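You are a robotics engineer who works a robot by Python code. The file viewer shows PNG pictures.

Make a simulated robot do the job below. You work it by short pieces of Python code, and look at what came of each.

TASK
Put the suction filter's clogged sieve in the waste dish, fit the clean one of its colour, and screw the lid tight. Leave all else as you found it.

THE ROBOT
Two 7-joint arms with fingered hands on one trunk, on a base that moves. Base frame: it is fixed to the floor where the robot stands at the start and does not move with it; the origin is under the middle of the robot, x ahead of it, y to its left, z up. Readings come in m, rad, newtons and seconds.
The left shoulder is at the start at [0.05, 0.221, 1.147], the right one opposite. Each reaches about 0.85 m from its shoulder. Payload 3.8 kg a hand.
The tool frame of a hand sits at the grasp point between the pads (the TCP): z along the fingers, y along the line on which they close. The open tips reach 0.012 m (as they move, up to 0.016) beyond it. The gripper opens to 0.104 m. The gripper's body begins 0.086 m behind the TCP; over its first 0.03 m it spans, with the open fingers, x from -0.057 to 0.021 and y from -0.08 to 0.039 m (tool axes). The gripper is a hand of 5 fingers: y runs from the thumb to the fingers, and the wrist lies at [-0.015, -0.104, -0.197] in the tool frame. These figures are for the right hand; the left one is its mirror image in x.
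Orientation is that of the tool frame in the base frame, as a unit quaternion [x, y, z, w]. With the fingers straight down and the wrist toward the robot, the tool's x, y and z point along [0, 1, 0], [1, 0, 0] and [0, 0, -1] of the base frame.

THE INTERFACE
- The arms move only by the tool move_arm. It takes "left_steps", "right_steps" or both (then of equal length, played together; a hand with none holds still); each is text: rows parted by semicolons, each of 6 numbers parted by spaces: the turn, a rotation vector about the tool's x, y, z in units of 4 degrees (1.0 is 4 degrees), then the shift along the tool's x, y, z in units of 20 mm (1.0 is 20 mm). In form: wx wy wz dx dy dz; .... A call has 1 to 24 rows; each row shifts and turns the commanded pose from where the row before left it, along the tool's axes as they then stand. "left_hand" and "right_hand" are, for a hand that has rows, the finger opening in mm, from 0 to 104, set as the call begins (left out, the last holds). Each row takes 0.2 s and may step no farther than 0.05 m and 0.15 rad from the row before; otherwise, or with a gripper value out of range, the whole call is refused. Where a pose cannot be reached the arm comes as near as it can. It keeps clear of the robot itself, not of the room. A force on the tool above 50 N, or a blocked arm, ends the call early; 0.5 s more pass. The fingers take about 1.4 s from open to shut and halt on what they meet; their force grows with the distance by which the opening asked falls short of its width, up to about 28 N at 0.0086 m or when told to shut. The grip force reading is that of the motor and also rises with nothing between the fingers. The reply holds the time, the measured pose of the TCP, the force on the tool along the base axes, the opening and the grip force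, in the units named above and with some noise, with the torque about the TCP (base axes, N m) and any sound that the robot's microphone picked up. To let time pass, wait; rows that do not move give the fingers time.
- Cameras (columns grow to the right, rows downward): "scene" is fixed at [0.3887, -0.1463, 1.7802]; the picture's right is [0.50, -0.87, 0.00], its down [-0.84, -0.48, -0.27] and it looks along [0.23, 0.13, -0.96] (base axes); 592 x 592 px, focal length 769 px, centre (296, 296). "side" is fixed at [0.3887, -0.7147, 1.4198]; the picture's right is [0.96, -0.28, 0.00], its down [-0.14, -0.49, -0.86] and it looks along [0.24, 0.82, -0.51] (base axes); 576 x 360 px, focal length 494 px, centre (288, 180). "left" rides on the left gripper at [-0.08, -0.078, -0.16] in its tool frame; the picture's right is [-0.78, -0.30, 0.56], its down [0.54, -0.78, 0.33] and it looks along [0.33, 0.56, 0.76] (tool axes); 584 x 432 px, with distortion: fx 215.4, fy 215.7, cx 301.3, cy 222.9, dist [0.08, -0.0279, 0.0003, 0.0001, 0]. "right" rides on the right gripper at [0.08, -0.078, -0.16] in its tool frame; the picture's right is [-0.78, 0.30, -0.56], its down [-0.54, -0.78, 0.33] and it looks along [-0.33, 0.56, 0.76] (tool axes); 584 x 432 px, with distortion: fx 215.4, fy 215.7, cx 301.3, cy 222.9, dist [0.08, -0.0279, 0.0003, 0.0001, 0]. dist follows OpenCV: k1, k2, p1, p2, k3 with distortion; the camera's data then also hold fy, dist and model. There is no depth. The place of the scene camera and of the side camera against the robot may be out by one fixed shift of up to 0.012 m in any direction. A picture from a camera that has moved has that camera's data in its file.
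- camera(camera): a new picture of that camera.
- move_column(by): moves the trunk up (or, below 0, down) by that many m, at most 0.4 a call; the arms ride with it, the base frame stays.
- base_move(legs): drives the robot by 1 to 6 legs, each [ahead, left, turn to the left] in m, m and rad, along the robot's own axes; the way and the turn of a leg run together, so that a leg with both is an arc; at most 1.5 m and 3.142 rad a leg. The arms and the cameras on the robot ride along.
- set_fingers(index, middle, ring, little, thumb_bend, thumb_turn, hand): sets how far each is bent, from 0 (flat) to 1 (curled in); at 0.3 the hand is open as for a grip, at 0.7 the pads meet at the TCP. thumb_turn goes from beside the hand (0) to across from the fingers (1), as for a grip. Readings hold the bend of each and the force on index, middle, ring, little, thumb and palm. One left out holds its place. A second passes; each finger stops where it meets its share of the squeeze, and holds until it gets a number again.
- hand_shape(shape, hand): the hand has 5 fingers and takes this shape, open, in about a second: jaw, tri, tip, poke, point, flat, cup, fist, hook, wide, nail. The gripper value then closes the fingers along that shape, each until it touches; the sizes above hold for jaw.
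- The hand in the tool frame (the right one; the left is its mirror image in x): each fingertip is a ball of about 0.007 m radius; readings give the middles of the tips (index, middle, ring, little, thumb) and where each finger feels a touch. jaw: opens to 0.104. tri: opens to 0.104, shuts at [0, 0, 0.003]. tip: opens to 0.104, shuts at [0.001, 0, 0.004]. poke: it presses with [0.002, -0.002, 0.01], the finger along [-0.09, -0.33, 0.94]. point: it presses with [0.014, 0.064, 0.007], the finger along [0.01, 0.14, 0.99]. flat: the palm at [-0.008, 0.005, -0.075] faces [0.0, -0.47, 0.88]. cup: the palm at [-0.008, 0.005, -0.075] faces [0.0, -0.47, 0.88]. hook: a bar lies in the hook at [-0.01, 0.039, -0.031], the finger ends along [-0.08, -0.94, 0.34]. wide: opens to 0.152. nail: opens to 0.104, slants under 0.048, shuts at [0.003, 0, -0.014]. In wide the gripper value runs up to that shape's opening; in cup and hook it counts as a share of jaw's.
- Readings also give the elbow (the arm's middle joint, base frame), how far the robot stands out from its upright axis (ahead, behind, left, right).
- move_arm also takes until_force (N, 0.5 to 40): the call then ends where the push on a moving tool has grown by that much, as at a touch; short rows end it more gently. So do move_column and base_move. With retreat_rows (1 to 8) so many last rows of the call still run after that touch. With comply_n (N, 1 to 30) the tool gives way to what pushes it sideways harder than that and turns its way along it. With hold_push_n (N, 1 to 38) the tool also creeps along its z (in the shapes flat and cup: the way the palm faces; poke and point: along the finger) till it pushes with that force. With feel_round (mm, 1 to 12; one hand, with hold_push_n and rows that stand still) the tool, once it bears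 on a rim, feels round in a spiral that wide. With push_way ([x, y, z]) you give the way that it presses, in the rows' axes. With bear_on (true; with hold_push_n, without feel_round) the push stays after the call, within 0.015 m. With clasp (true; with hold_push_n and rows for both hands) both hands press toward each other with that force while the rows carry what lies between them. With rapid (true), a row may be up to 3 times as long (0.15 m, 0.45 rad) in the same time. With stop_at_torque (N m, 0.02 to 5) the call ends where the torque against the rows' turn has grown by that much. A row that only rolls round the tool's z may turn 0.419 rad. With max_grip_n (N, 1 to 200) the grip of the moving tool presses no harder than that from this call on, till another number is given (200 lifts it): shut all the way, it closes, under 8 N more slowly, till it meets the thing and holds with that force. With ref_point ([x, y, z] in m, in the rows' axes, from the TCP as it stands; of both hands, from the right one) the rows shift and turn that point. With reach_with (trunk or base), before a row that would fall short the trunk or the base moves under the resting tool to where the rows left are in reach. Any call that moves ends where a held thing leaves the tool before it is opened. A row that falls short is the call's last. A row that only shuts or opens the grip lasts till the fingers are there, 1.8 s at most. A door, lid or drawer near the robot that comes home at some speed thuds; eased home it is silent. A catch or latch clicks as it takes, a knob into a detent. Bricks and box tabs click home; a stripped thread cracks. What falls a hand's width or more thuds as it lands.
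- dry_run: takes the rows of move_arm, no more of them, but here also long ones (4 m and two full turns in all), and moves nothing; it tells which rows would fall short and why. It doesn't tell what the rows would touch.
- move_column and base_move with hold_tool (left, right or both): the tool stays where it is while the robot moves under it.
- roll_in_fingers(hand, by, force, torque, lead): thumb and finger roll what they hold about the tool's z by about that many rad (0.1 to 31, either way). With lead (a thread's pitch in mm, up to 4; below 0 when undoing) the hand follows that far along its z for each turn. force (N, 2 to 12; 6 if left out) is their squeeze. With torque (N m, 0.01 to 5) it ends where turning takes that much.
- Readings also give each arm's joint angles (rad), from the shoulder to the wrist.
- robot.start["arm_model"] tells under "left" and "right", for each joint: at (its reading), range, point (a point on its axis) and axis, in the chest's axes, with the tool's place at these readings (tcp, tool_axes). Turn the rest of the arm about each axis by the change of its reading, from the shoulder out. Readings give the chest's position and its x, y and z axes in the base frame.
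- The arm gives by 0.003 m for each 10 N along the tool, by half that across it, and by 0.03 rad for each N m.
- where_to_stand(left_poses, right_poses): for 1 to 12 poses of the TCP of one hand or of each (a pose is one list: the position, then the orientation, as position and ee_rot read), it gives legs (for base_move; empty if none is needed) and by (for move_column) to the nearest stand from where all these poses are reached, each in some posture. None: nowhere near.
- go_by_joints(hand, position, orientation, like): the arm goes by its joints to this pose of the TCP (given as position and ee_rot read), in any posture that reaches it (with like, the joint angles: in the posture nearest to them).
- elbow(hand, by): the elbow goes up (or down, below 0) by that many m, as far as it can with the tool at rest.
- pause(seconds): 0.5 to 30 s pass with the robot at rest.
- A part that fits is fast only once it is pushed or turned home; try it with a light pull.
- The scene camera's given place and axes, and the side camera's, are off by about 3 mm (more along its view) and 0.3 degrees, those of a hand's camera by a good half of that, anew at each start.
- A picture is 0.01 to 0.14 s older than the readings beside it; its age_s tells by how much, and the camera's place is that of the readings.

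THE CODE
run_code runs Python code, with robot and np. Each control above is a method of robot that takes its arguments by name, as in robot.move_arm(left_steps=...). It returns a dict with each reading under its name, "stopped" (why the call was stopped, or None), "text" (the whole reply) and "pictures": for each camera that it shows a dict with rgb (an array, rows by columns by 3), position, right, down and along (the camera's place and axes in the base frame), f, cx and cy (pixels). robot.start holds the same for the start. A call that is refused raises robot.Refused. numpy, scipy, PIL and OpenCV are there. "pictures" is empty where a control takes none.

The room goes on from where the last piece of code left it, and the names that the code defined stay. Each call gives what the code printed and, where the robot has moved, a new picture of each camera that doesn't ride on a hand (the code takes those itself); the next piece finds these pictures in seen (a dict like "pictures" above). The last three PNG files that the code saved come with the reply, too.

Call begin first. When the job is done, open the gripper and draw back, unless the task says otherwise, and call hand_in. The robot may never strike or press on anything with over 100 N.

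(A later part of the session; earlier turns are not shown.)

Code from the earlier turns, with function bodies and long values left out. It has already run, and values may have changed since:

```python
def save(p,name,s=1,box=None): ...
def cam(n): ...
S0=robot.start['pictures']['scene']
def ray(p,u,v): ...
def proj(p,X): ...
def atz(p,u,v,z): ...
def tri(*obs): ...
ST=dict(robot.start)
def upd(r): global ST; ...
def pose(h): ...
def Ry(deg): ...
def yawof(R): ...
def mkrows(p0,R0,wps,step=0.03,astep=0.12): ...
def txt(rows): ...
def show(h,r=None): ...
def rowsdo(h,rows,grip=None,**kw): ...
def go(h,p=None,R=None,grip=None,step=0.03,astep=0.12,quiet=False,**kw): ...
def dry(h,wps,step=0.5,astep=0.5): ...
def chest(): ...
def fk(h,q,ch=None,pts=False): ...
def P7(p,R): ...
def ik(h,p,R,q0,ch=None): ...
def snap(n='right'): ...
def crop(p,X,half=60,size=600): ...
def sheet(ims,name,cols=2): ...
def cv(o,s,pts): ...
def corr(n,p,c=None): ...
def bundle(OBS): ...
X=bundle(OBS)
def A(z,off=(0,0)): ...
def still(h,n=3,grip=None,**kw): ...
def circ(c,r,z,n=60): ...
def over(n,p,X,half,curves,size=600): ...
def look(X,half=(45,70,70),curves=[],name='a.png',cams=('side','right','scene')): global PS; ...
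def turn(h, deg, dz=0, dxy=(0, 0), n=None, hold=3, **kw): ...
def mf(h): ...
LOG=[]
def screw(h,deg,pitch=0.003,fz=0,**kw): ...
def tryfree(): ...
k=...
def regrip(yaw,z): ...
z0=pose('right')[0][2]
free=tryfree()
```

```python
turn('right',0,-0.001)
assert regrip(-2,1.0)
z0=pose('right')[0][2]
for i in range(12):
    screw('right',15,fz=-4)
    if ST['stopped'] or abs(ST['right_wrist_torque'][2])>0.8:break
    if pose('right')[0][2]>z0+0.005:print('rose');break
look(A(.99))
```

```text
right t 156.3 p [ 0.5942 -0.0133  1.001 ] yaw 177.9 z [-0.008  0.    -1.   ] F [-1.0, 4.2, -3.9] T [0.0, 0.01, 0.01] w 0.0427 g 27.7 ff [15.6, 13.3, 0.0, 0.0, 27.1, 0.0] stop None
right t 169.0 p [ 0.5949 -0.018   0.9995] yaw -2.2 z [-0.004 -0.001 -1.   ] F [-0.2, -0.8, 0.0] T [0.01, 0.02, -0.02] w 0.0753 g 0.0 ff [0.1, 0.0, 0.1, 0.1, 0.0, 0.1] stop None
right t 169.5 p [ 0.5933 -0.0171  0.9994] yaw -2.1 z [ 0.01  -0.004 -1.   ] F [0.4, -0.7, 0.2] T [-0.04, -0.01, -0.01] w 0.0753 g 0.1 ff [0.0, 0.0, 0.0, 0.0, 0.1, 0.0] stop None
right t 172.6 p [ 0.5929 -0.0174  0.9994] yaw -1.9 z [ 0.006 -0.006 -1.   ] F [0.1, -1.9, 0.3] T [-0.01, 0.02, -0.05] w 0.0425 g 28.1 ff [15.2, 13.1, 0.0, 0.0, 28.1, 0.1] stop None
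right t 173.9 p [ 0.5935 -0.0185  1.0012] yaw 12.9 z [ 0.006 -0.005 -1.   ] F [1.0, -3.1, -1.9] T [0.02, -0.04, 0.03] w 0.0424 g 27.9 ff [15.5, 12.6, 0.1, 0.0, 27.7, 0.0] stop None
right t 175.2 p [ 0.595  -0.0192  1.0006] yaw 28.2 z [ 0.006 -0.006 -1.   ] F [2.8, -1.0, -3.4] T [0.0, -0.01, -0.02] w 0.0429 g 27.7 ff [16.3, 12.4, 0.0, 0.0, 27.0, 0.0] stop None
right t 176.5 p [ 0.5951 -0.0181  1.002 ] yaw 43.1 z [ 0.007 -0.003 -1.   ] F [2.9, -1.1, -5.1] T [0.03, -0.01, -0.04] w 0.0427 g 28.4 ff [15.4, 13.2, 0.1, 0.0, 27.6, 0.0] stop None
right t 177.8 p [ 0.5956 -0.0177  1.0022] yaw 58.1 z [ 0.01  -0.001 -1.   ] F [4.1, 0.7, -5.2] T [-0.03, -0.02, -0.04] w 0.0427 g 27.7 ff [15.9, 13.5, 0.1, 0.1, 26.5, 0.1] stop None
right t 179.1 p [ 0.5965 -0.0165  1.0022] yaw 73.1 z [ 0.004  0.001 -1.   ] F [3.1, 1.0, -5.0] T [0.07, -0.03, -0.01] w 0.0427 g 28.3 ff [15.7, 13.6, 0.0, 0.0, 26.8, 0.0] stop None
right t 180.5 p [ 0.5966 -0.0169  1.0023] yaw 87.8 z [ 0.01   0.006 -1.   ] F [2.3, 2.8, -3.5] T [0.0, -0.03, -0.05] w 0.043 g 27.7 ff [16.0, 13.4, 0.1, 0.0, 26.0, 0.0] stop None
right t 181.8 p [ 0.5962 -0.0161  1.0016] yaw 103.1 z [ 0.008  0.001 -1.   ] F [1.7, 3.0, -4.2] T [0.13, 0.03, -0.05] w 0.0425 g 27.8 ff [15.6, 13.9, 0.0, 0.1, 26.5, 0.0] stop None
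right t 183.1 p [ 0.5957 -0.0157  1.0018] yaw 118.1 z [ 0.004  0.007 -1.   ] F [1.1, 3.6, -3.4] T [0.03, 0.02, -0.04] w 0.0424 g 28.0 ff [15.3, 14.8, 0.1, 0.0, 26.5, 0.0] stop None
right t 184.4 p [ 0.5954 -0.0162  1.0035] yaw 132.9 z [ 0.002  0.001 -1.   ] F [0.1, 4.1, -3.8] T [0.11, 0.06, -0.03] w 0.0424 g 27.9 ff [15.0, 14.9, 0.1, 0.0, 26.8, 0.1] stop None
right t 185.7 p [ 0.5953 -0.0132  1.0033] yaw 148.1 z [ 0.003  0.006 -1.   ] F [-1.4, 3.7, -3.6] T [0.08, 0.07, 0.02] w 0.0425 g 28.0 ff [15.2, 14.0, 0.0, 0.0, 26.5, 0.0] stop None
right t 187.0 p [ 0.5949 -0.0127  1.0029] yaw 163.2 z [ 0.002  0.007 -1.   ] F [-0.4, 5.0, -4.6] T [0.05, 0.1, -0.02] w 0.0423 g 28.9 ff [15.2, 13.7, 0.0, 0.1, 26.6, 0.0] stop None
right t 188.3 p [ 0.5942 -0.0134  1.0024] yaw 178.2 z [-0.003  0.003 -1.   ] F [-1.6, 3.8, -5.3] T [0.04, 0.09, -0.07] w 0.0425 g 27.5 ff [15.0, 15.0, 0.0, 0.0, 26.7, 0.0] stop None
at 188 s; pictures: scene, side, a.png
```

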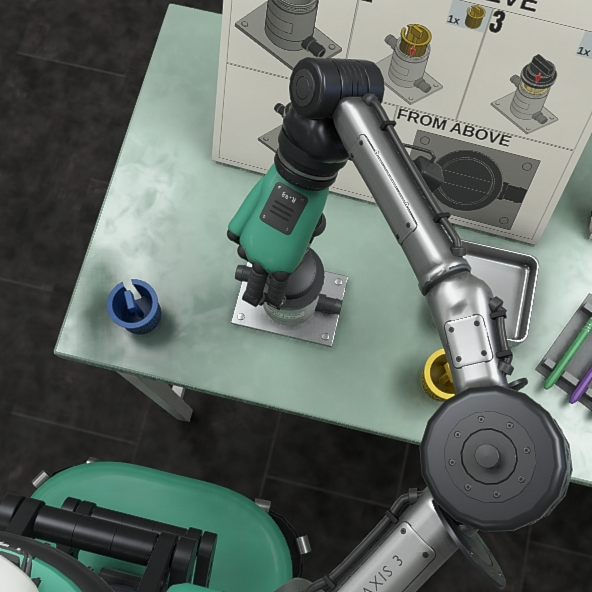

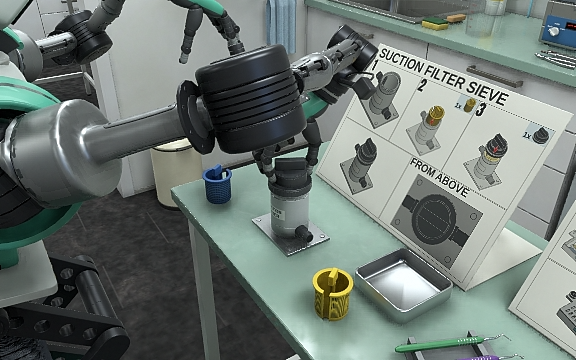

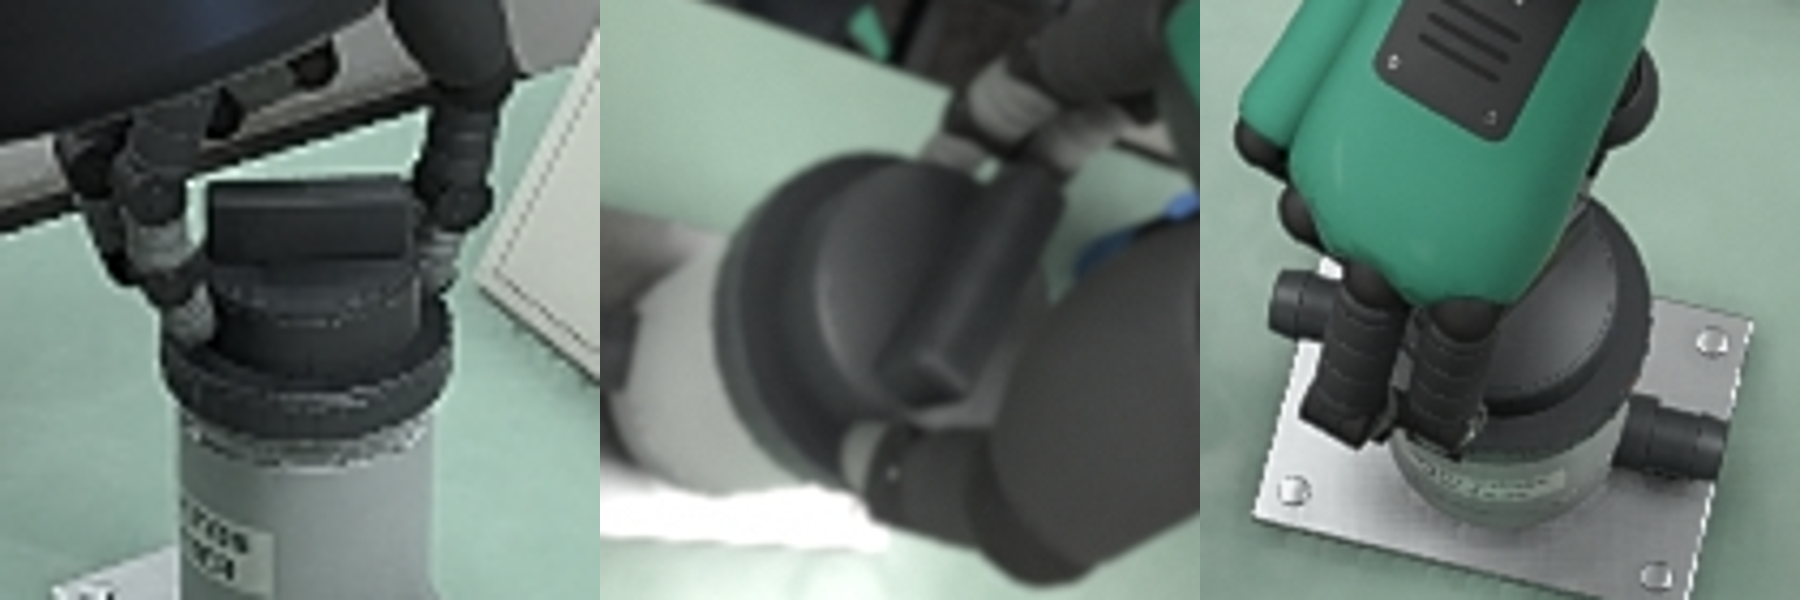

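```python
free=tryfree();print('free',free,mf('right'))
if not free:
    turn('right',0,-0.001)
    assert regrip(-2,1.0015)
    z0=pose('right')[0][2]
    def screw(h,deg,pitch=0.003,fz=0,g=0.0,**kw):
        F=mf(h)
        dz=np.clip((F[2]-fz)*0.00025,-.0012,.0012)+pitch*deg/360
        dxy=np.clip(F[:2]*g,-.0008,.0008)
        r=turn(h,deg,dz,dxy,**kw);LOG.append((yawof(pose(h)[1]),pose(h)[0][2],mf(h)[2],ST[h+'_wrist_torque'][2]));return r
    for i in range(12):
        screw('right',15,fz=-4)
        if ST['stopped'] or abs(ST['right_wrist_torque'][2])>0.8:break
        if pose('right')[0][2]>z0+0.005:print('rose');break
look(A(.99))
```

```text
right t 189.4 p [ 0.5943 -0.0134  1.0026] yaw 178.2 z [-0.003  0.003 -1.   ] F [-2.5, 4.5, -9.5] T [0.06, 0.07, 0.02] w 0.0425 g 27.6 ff [15.0, 14.6, 0.0, 0.1, 26.6, 0.0] stop None
right t 190.3 p [ 0.5943 -0.0133  1.0024] yaw 178.4 z [-0.004  0.001 -1.   ] F [-3.8, 2.3, -5.3] T [0.03, 0.08, 0.01] w 0.0426 g 27.8 ff [15.4, 14.7, 0.0, 0.0, 26.1, 0.1] stop None
free False [-3.44  3.43 -5.77]
right t 191.2 p [ 0.5942 -0.0133  1.0024] yaw 178.4 z [-0.004  0.001 -1.   ] F [-1.9, 3.8, -5.1] T [0.01, 0.09, 0.02] w 0.0424 g 28.6 ff [14.9, 14.3, 0.0, 0.0, 26.7, 0.1] stop None
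right t 204.3 p [ 0.5918 -0.0176  1.0012] yaw -1.9 z [-0.003 -0.003 -1.   ] F [-1.0, -0.3, -0.1] T [0.0, -0.02, -0.02] w 0.0766 g 0.0 ff [0.1, 0.0, 0.1, 0.0, 0.0, 0.0] stop None
right t 205.0 p [ 0.5934 -0.0157  1.0004] yaw -1.9 z [-0.003 -0.003 -1.   ] F [-0.7, -0.5, 1.1] T [0.01, 0.01, 0.04] w 0.0766 g 0.1 ff [0.1, 0.0, 0.1, 0.0, 0.0, 0.0] stop None
right t 208.2 p [ 0.594  -0.0165  1.002 ] yaw -1.9 z [-0.003 -0.003 -1.   ] F [-1.3, -1.1, 0.6] T [0.02, 0.0, -0.01] w 0.0435 g 27.9 ff [14.9, 10.4, 0.0, 0.0, 26.3, 0.1] stop None
right t 209.5 p [ 0.5945 -0.0176  1.0023] yaw 12.9 z [ 0.002 -0.001 -1.   ] F [-1.1, -0.5, -1.2] T [-0.02, 0.04, -0.06] w 0.0434 g 28.0 ff [14.9, 10.2, 0.0, 0.0, 26.4, 0.0] stop None
right t 210.8 p [ 0.5949 -0.0173  1.0025] yaw 28.0 z [-0.001 -0.006 -1.   ] F [-0.2, -1.2, -1.6] T [0.02, 0.01, -0.03] w 0.0434 g 27.7 ff [15.3, 10.1, 0.0, 0.0, 26.0, 0.0] stop None
right t 212.1 p [ 0.5946 -0.0168  1.0034] yaw 42.9 z [ 0.003  0.001 -1.   ] F [-0.3, 0.1, -4.0] T [-0.07, 0.02, -0.04] w 0.0427 g 28.4 ff [15.8, 11.4, 0.1, 0.0, 27.2, 0.0] stop None
right t 213.4 p [ 0.5948 -0.0164  1.0034] yaw 58.0 z [ 0.004 -0.001 -1.   ] F [-1.1, 0.1, -1.7] T [-0.01, 0.01, -0.05] w 0.0427 g 27.9 ff [15.6, 11.3, 0.1, 0.0, 27.6, 0.0] stop None
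right t 214.7 p [ 0.5962 -0.016   1.0036] yaw 72.9 z [ 0.002  0.002 -1.   ] F [-1.1, 1.2, -3.5] T [0.0, -0.03, 0.02] w 0.0426 g 27.7 ff [16.7, 12.2, 0.0, 0.1, 27.6, 0.0] stop None
right t 216.0 p [ 0.5959 -0.0157  1.0039] yaw 87.7 z [ 0.  0. -1.] F [0.4, 1.7, -4.3] T [0.02, -0.01, -0.04] w 0.042 g 28.0 ff [17.2, 12.7, 0.1, 0.0, 26.9, 0.0] stop None
right t 217.3 p [ 0.594  -0.0154  1.0024] yaw 102.9 z [ 0.002  0.004 -1.   ] F [-0.6, 3.2, -3.1] T [0.0, 0.02, -0.05] w 0.042 g 27.9 ff [17.4, 12.7, 0.0, 0.0, 26.3, 0.0] stop None
right t 218.6 p [ 0.5939 -0.0151  1.0027] yaw 118.0 z [-0.006  0.    -1.   ] F [-1.8, 2.4, -4.7] T [0.03, 0.01, -0.04] w 0.0422 g 27.3 ff [17.2, 12.7, 0.0, 0.0, 26.0, 0.0] stop None
right t 219.9 p [ 0.5937 -0.0149  1.0028] yaw 132.8 z [-0.001 -0.003 -1.   ] F [-3.3, 2.1, -5.3] T [0.06, 0.05, -0.03] w 0.0422 g 28.2 ff [17.4, 13.2, 0.0, 0.1, 26.0, 0.0] stop None
right t 221.2 p [ 0.5932 -0.0145  1.0033] yaw 147.7 z [-0.003  0.001 -1.   ] F [-0.5, 3.3, -3.4] T [0.04, 0.04, -0.06] w 0.0422 g 27.6 ff [17.2, 13.2, 0.0, 0.0, 26.8, 0.0] stop None
right t 222.5 p [ 0.5931 -0.014   1.0035] yaw 163.0 z [-0.002 -0.001 -1.   ] F [-2.8, 5.5, -3.4] T [0.05, 0.04, -0.05] w 0.0421 g 27.8 ff [17.5, 12.8, 0.1, 0.0, 25.7, 0.0] stop None
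right t 223.8 p [ 0.5943 -0.0142  1.0044] yaw 178.1 z [-0.001 -0.004 -1.   ] F [-4.3, 3.1, -6.3] T [0.0, 0.05, -0.03] w 0.0421 g 27.5 ff [17.9, 13.1, 0.0, 0.0, 25.0, 0.0] stop None
at 224 s; pictures: scene, side, a.png
```

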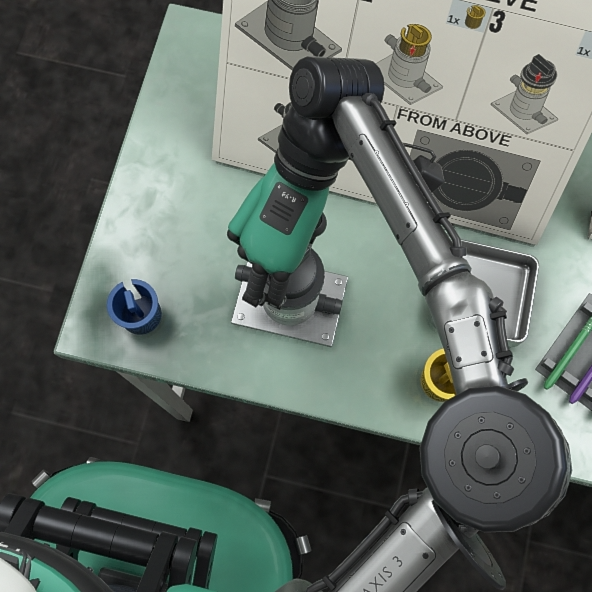

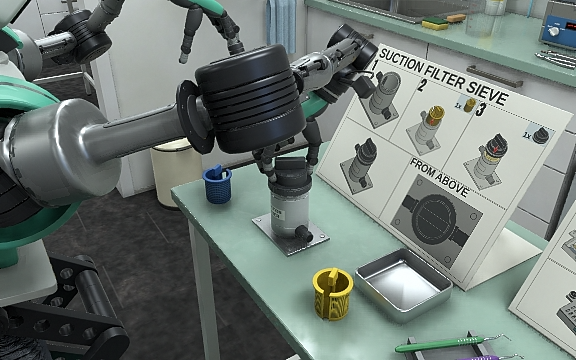

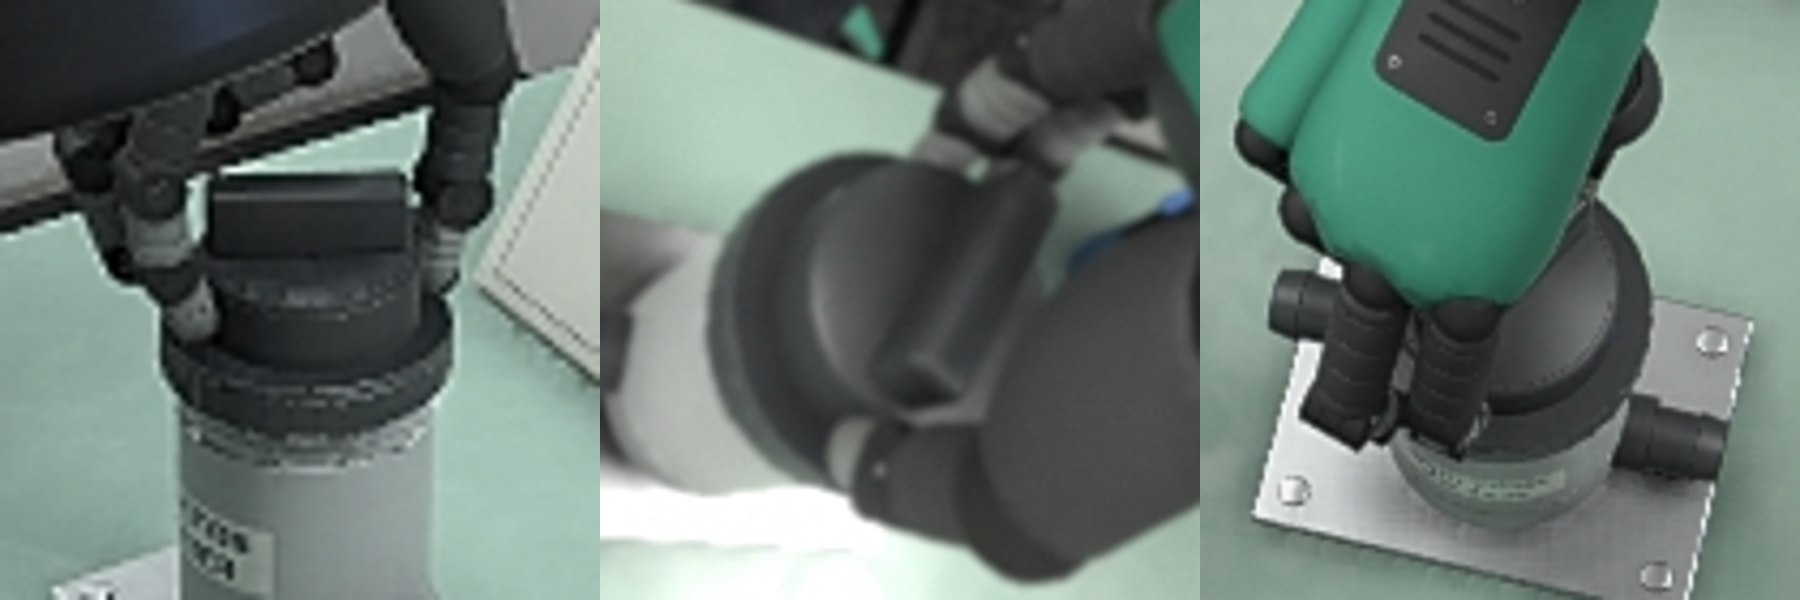

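```python
AX=np.array([0.5934,-0.0160])
turn('right',0,-0.001)
assert regrip(-2,1.003)
z0=pose('right')[0][2]
for i in range(12):
    screw('right',15,fz=-4)
    if ST['stopped'] or abs(ST['right_wrist_torque'][2])>0.8:break
    if pose('right')[0][2]>z0+0.005:print('rose');break
look(A(.99))
```

```text
right t 224.7 p [ 0.5942 -0.0143  1.0043] yaw 178.1 z [-0.001 -0.004 -1.   ] F [-2.4, 3.3, -3.5] T [-0.01, 0.06, -0.04] w 0.0421 g 28.0 ff [17.1, 12.7, 0.0, 0.1, 26.1, 0.0] stop None
right t 237.1 p [ 0.5947 -0.0154  1.0041] yaw -1.6 z [ 0.001  0.004 -1.   ] F [0.3, -0.2, -0.3] T [-0.03, -0.02, 0.0] w 0.0753 g 0.1 ff [0.0, 0.1, 0.0, 0.0, 0.0, 0.0] stop None
right t 237.7 p [ 0.5936 -0.0158  1.0024] yaw -2.3 z [-0.003 -0.006 -1.   ] F [0.3, -0.3, -0.1] T [-0.01, 0.0, 0.0] w 0.0753 g 0.1 ff [0.0, 0.0, 0.0, 0.0, 0.1, 0.1] stop None
right t 240.6 p [ 0.5937 -0.0153  1.0026] yaw -2.1 z [ 0.001 -0.007 -1.   ] F [1.2, 2.1, 0.5] T [0.04, -0.08, 0.0] w 0.0483 g 28.5 ff [12.5, 12.4, 0.0, 0.0, 24.6, 0.0] stop None
right t 241.9 p [ 0.5935 -0.0155  1.0028] yaw 12.9 z [ 0.002 -0.004 -1.   ] F [0.6, 1.3, -2.0] T [0.0, -0.05, -0.04] w 0.0482 g 27.8 ff [12.9, 12.6, 0.0, 0.0, 24.5, 0.0] stop None
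right t 243.2 p [ 0.5947 -0.0165  1.0019] yaw 27.7 z [ 0.003  0.001 -1.   ] F [-0.4, 1.6, -3.1] T [-0.05, -0.09, -0.02] w 0.0482 g 28.0 ff [12.8, 12.4, 0.0, 0.0, 24.6, 0.0] stop None
right t 244.5 p [ 0.5947 -0.0165  1.0022] yaw 42.9 z [ 0.005 -0.004 -1.   ] F [1.2, 1.9, -2.8] T [0.03, -0.08, -0.03] w 0.0482 g 27.5 ff [12.9, 12.4, 0.0, 0.0, 25.5, 0.0] stop None
right t 245.8 p [ 0.5947 -0.0162  1.0024] yaw 58.0 z [ 0.002 -0.001 -1.   ] F [-1.9, 0.8, -2.8] T [0.06, -0.04, -0.05] w 0.0481 g 28.0 ff [12.4, 12.1, 0.0, 0.0, 27.2, 0.1] stop None
right t 247.1 p [ 0.594  -0.0152  1.0034] yaw 72.6 z [ 0.002 -0.    -1.   ] F [-2.1, 0.1, -4.6] T [0.03, -0.01, 0.01] w 0.0481 g 28.0 ff [12.3, 12.3, 0.0, 0.0, 26.7, 0.0] stop None
right t 248.5 p [ 0.594  -0.0152  1.0035] yaw 88.1 z [ 0.004  0.002 -1.   ] F [-1.5, 1.4, -3.0] T [0.0, 0.0, -0.02] w 0.0481 g 27.6 ff [12.6, 12.7, 0.0, 0.1, 28.0, 0.0] stop None
right t 249.8 p [ 0.5941 -0.0152  1.0036] yaw 102.9 z [-0.     0.002 -1.   ] F [0.8, 1.3, -2.6] T [0.04, -0.04, -0.01] w 0.0481 g 28.1 ff [12.9, 13.1, 0.0, 0.0, 27.3, 0.1] stop None
right t 251.1 p [ 0.5934 -0.0161  1.0056] yaw 118.1 z [-0.003 -0.003 -1.   ] F [0.4, 1.0, -0.4] T [0.0, 0.01, -0.02] w 0.0481 g 28.2 ff [12.5, 12.8, 0.0, 0.1, 28.6, 0.0] stop None
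right t 252.4 p [ 0.5939 -0.0168  1.0064] yaw 132.9 z [-0.006 -0.002 -1.   ] F [-0.3, -0.5, -0.2] T [0.01, 0.0, 0.02] w 0.0481 g 27.3 ff [12.6, 12.4, 0.0, 0.0, 28.2, 0.1] stop None
right t 253.7 p [ 0.5935 -0.0163  1.0072] yaw 148.0 z [-0.002 -0.001 -1.   ] F [-0.2, 0.0, -1.0] T [0.02, -0.02, 0.02] w 0.0481 g 27.9 ff [12.6, 12.4, 0.1, 0.0, 28.1, 0.1] stop None
right t 255.0 p [ 0.5934 -0.0165  1.0087] yaw 162.9 z [-0.003 -0.002 -1.   ] F [0.2, 0.1, -1.3] T [-0.02, 0.0, -0.01] w 0.0428 g 27.8 ff [16.7, 11.7, 0.1, 0.0, 29.1, 0.1] stop None
rose
at 255 s; pictures: scene, side, a.png
```

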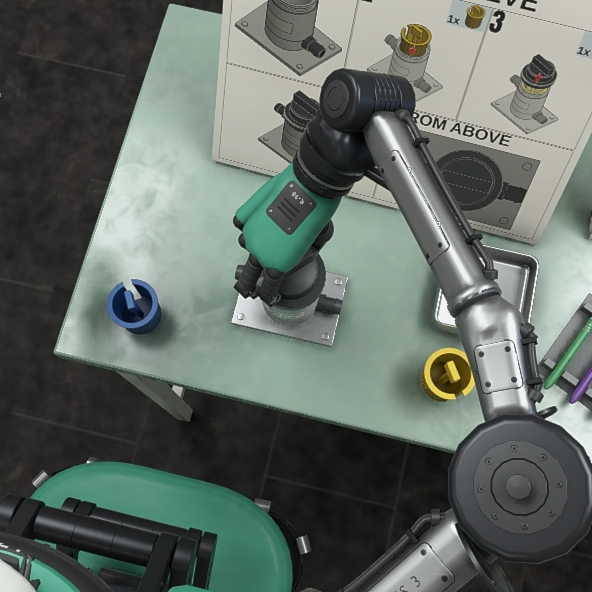

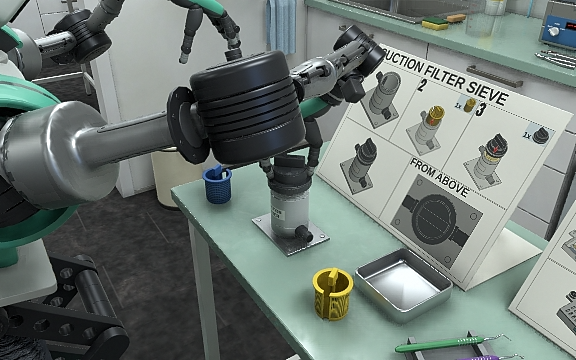

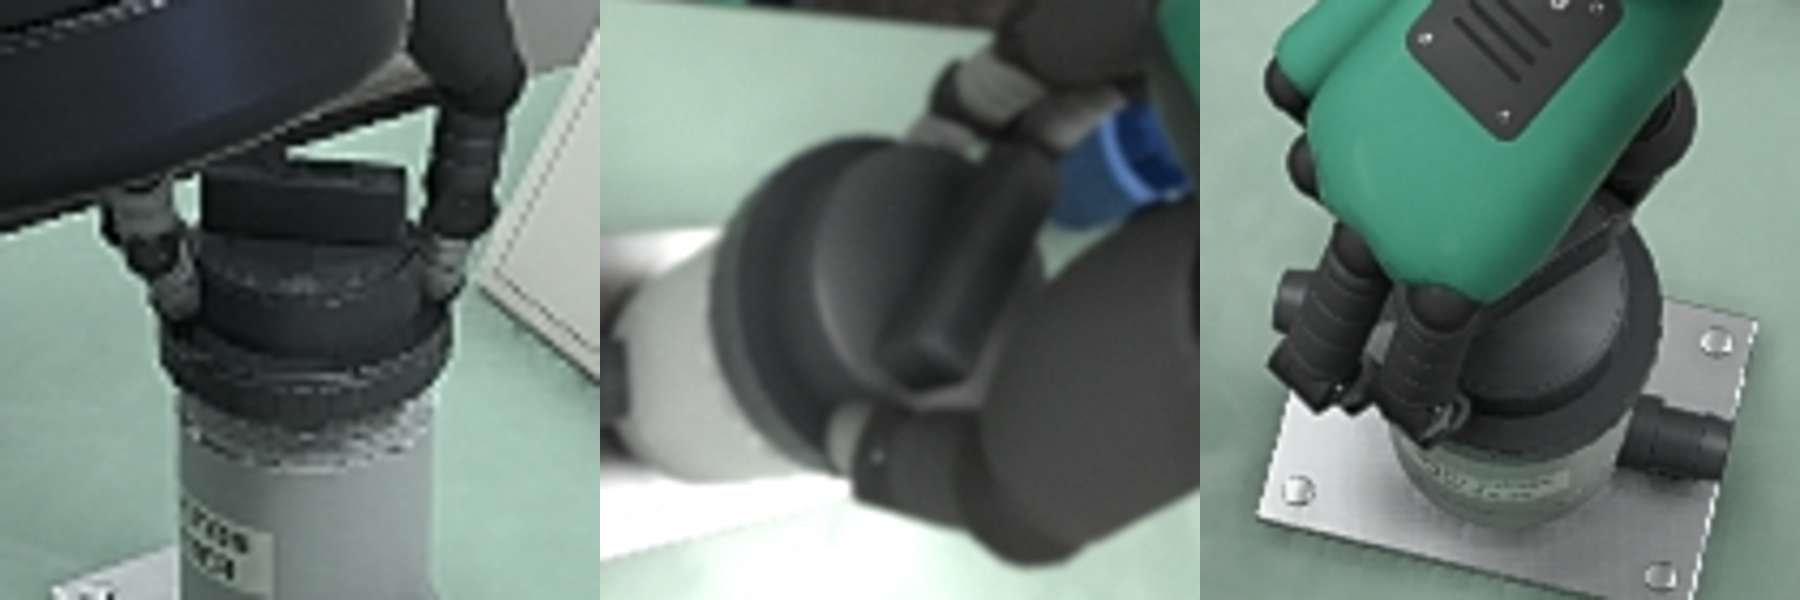

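```python
p,R=pose('right')
go('right',p+[0,0,0.02],step=0.005,until_force=4)
go('right',p+[0,0,0.065],step=0.012)
go('right',A(1.075),Ry(90));go('right',A(1.075),Ry(16))
TH=np.radians(16.3)
def uv(u,v): return np.array([u*np.cos(TH)-v*np.sin(TH),u*np.sin(TH)+v*np.cos(TH)])
def touv(p): return np.array([p[0]*np.cos(TH)+p[1]*np.sin(TH),-p[0]*np.sin(TH)+p[1]*np.cos(TH)])
Sc=corr('scene',S0)
print('filter',touv(AX),'plateFR',touv(X['FR']))
for q in [(455,239),(540,258),(522,346),(433,327)]: print('dish',touv(atz(Sc,*q,0.905)))
print('sheet',touv(atz(Sc,212,160,.879)),touv(atz(Sc,537,243,.879)))
LP=uv(0.59,-0.299);print(LP)
go('right',np.r_[LP,1.075],Ry(16))
look(A(.98),half=(30,50,45))
save(PS['right'],'r.png',2)
```

```text
right t 256.4 p [ 0.5941 -0.0159  1.0287] yaw 162.8 z [-0.003 -0.002 -1.   ] F [0.2, 0.7, -0.4] T [0.02, 0.0, -0.04] w 0.0425 g 28.5 ff [16.5, 11.2, 0.1, 0.0, 27.8, 0.1] stop None
right t 257.5 p [ 0.5928 -0.0171  1.074 ] yaw 162.9 z [-0.002 -0.004 -1.   ] F [-0.1, 0.2, -1.0] T [-0.01, 0.0, 0.0] w 0.0425 g 28.1 ff [16.5, 11.2, 0.0, 0.0, 27.7, 0.1] stop None
right t 260.2 p [ 0.5947 -0.0162  1.0747] yaw 89.9 z [ 0.004 -0.    -1.   ] F [-0.1, 1.3, -0.8] T [0.0, 0.02, -0.01] w 0.0417 g 28.0 ff [16.7, 11.6, 0.0, 0.0, 28.1, 0.1] stop None
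right t 262.9 p [ 0.5928 -0.0156  1.0729] yaw 16.1 z [ 0.001  0.004 -1.   ] F [0.2, -1.2, -1.3] T [0.0, 0.01, 0.03] w 0.042 g 28.4 ff [17.8, 12.4, 0.0, 0.0, 27.9, 0.0] stop None
filter [ 0.5651 -0.1819] plateFR [ 0.6094 -0.2447]
dish [ 0.6778 -0.3595]
dish [ 0.6777 -0.4626]
dish [ 0.5667 -0.4584]
dish [ 0.5649 -0.354 ]
sheet [ 0.721  -0.0429] [ 0.7066 -0.4626]
[ 0.6502 -0.1214]
right t 264.5 p [ 0.6506 -0.1192  1.0766] yaw 15.8 z [-0.004 -0.005 -1.   ] F [0.5, -0.6, -0.3] T [0.0, 0.01, -0.01] w 0.0415 g 27.8 ff [17.5, 13.7, 0.1, 0.0, 28.9, 0.0] stop None
at 264 s; pictures: scene, side, a.png, r.png
```

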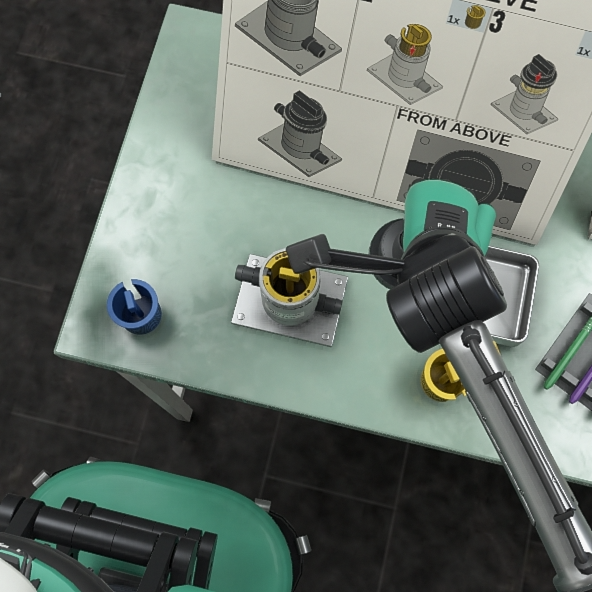

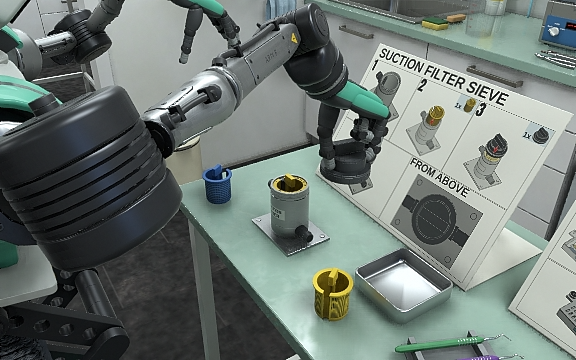

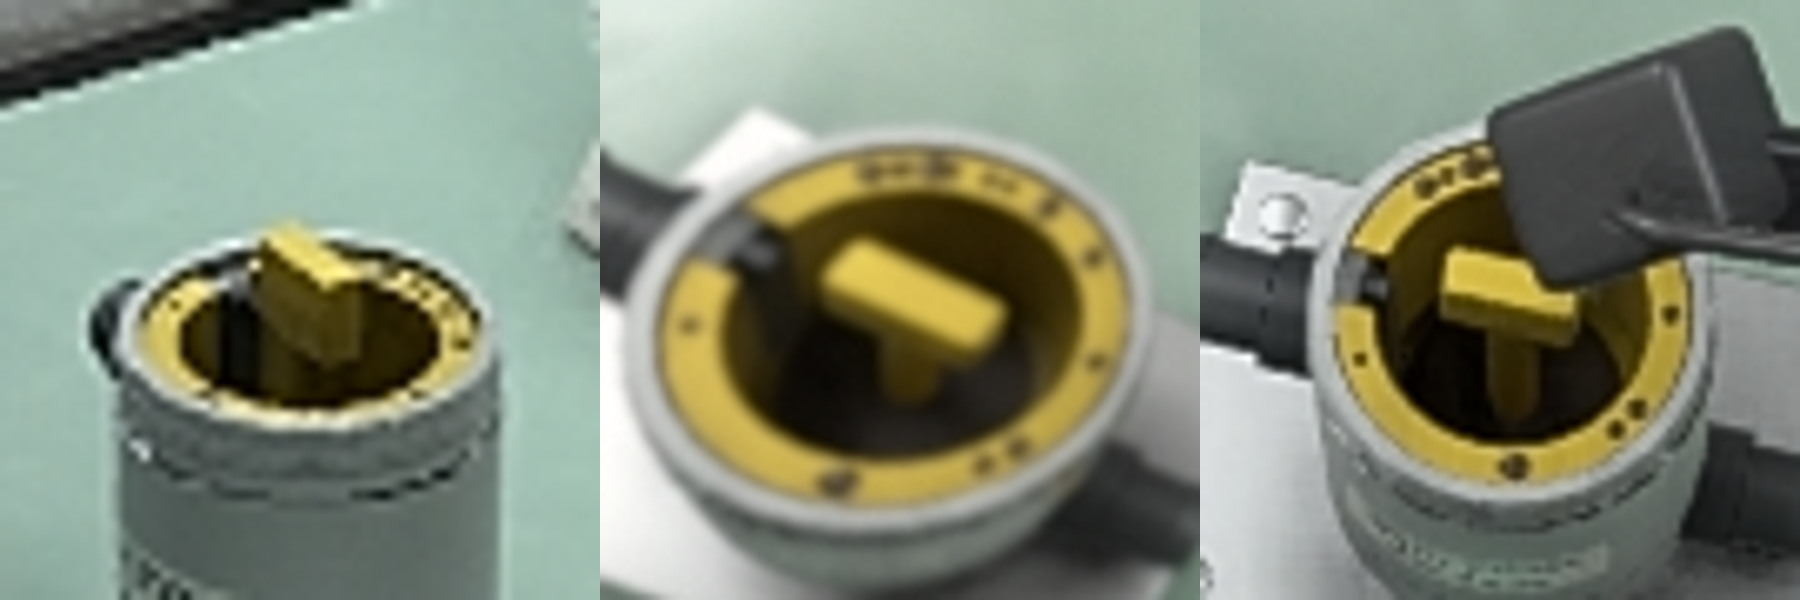

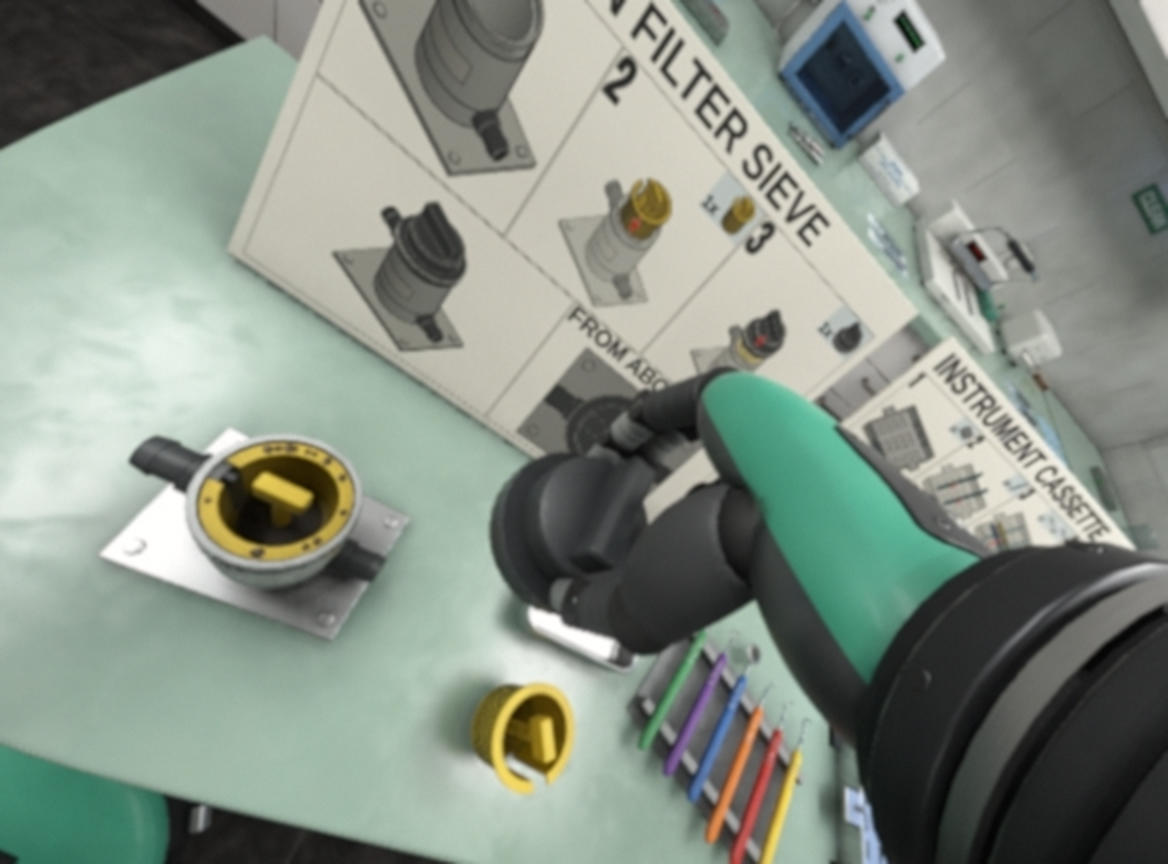

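```python
PO=dict(PS)
go('right',np.r_[LP,0.94],Ry(16),step=0.02)
go('right',np.r_[LP,0.925],Ry(16))
look(np.r_[LP,.9],half=(50,80,70))
go('right',np.r_[LP,0.902],Ry(16),step=0.002,until_force=2.5)
still('right',3);show('right');print(mf('right'))
```

```text
right t 266.5 p [ 0.6485 -0.1233  0.9404] yaw 15.8 z [ 0.002 -0.001 -1.   ] F [0.0, -0.4, -0.5] T [0.0, 0.0, -0.01] w 0.0415 g 27.9 ff [17.5, 13.6, 0.0, 0.0, 28.9, 0.0] stop None
right t 267.2 p [ 0.6518 -0.1218  0.9237] yaw 16.3 z [ 0.002 -0.001 -1.   ] F [-1.4, 0.5, -0.2] T [-0.01, 0.02, 0.01] w 0.0415 g 28.3 ff [17.5, 13.6, 0.1, 0.0, 29.0, 0.1] stop None
right t 270.0 p [ 0.6496 -0.1203  0.9067] yaw 16.4 z [-0.001  0.006 -1.   ] F [-1.0, 0.3, 0.8] T [-0.05, -0.04, 0.02] w 0.0414 g 27.9 ff [17.0, 13.3, 0.0, 0.0, 28.8, 0.0] stop stopped in row 11 (right hand): the force on the tool changed by as much as was asked; the commanded pose now lies on the row's line, as far along as the tool got
right t 270.7 p [ 0.6495 -0.1204  0.9068] yaw 16.4 z [-0.004  0.005 -1.   ] F [0.2, -0.1, 0.3] T [0.0, 0.0, 0.01] w 0.0414 g 27.9 ff [17.1, 13.2, 0.0, 0.0, 29.0, 0.1] stop None
[-0.06  0.16  0.13]
at 271 s; pictures: scene, side, a.png
```

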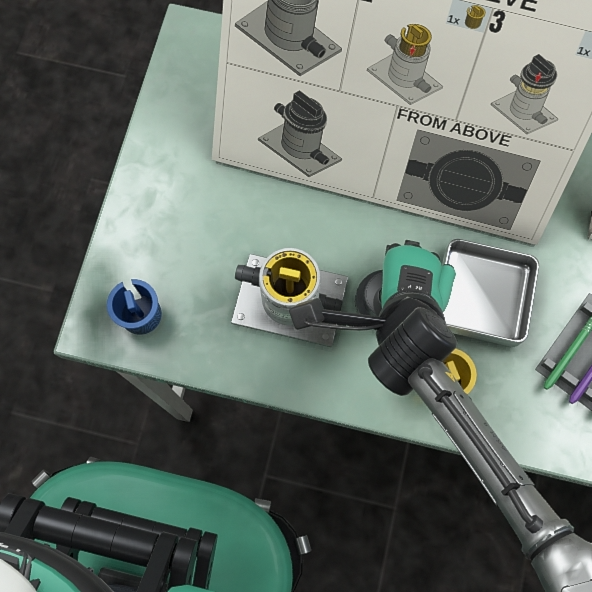

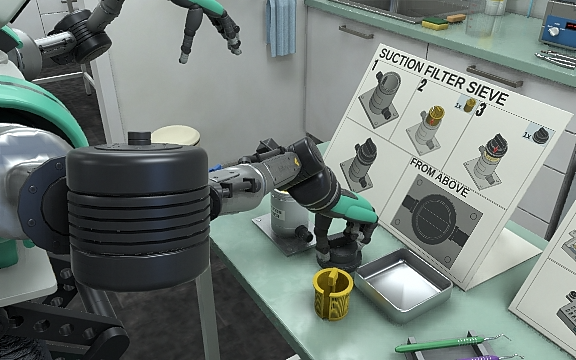

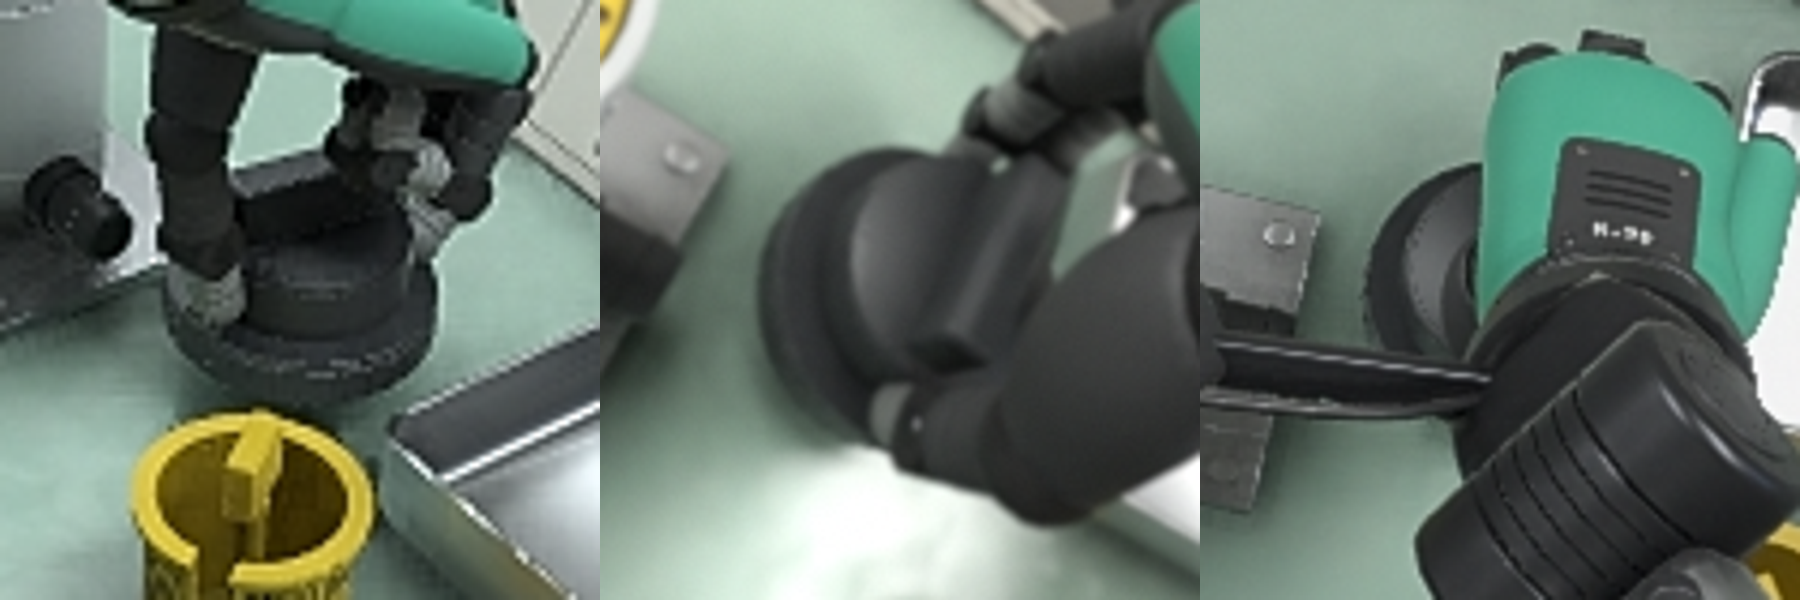

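```python
turn('right',0,-0.0005)
LIDREL=pose('right')
still('right',5,76)
go('right',np.r_[LP,0.96],Ry(16),step=0.012)
go('right',np.r_[LP,1.05],Ry(16))
go('right',A(1.04),Ry(16));robot.pause(seconds=.5)
Q1=snap()
go('right',A(1.04),Ry(120));robot.pause(seconds=.5)
Q2=snap();Q3=snap('scene')
ims=[]
for n,p,h in (('right',Q1,40),('right',Q2,40),('right',PO['right'],50),('side',PO['side'],30)):
    im,b=crop(corr(n,p),A(.98),h,600);ims.append(im);print(b)
sheet(ims,'a.png')
```

```text
right t 271.6 p [ 0.6491 -0.1207  0.9066] yaw 16.4 z [-0.001  0.006 -1.   ] F [-0.9, 0.3, 2.2] T [-0.01, -0.03, 0.0] w 0.0414 g 27.3 ff [17.4, 12.1, 0.1, 0.1, 28.5, 0.1] stop None
right t 275.2 p [ 0.6499 -0.1197  0.9613] yaw 15.8 z [ 0.004 -0.001 -1.   ] F [0.1, -0.5, 0.4] T [-0.01, -0.01, 0.0] w 0.0753 g 0.0 ff [0.0, 0.0, 0.0, 0.0, 0.1, 0.1] stop None
right t 276.2 p [ 0.6514 -0.1222  1.0504] yaw 15.7 z [-0.002 -0.006 -1.   ] F [0.8, -0.1, 0.0] T [-0.01, -0.03, 0.0] w 0.0753 g 0.1 ff [0.1, 0.0, 0.0, 0.1, 0.2, 0.1] stop None
right t 277.7 p [ 0.5933 -0.0161  1.04  ] yaw 16.3 z [-0.004  0.001 -1.   ] F [-0.4, -0.2, -0.8] T [-0.03, 0.0, -0.02] w 0.0753 g 0.0 ff [0.0, 0.0, 0.0, 0.0, 0.0, 0.0] stop None
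right t 281.8 p [ 0.5934 -0.0165  1.0399] yaw 119.8 z [ 0.002  0.007 -1.   ] F [-0.6, 0.1, -0.1] T [0.0, 0.03, -0.02] w 0.0753 g 0.2 ff [0.0, 0.0, 0.0, 0.0, 0.1, 0.0] stop None
(231, 231, 311, 311)
(229, 232, 309, 312)
(89, 196, 189, 296)
(259, 151, 319, 211)
at 282 s; pictures: scene, side, a.png
```

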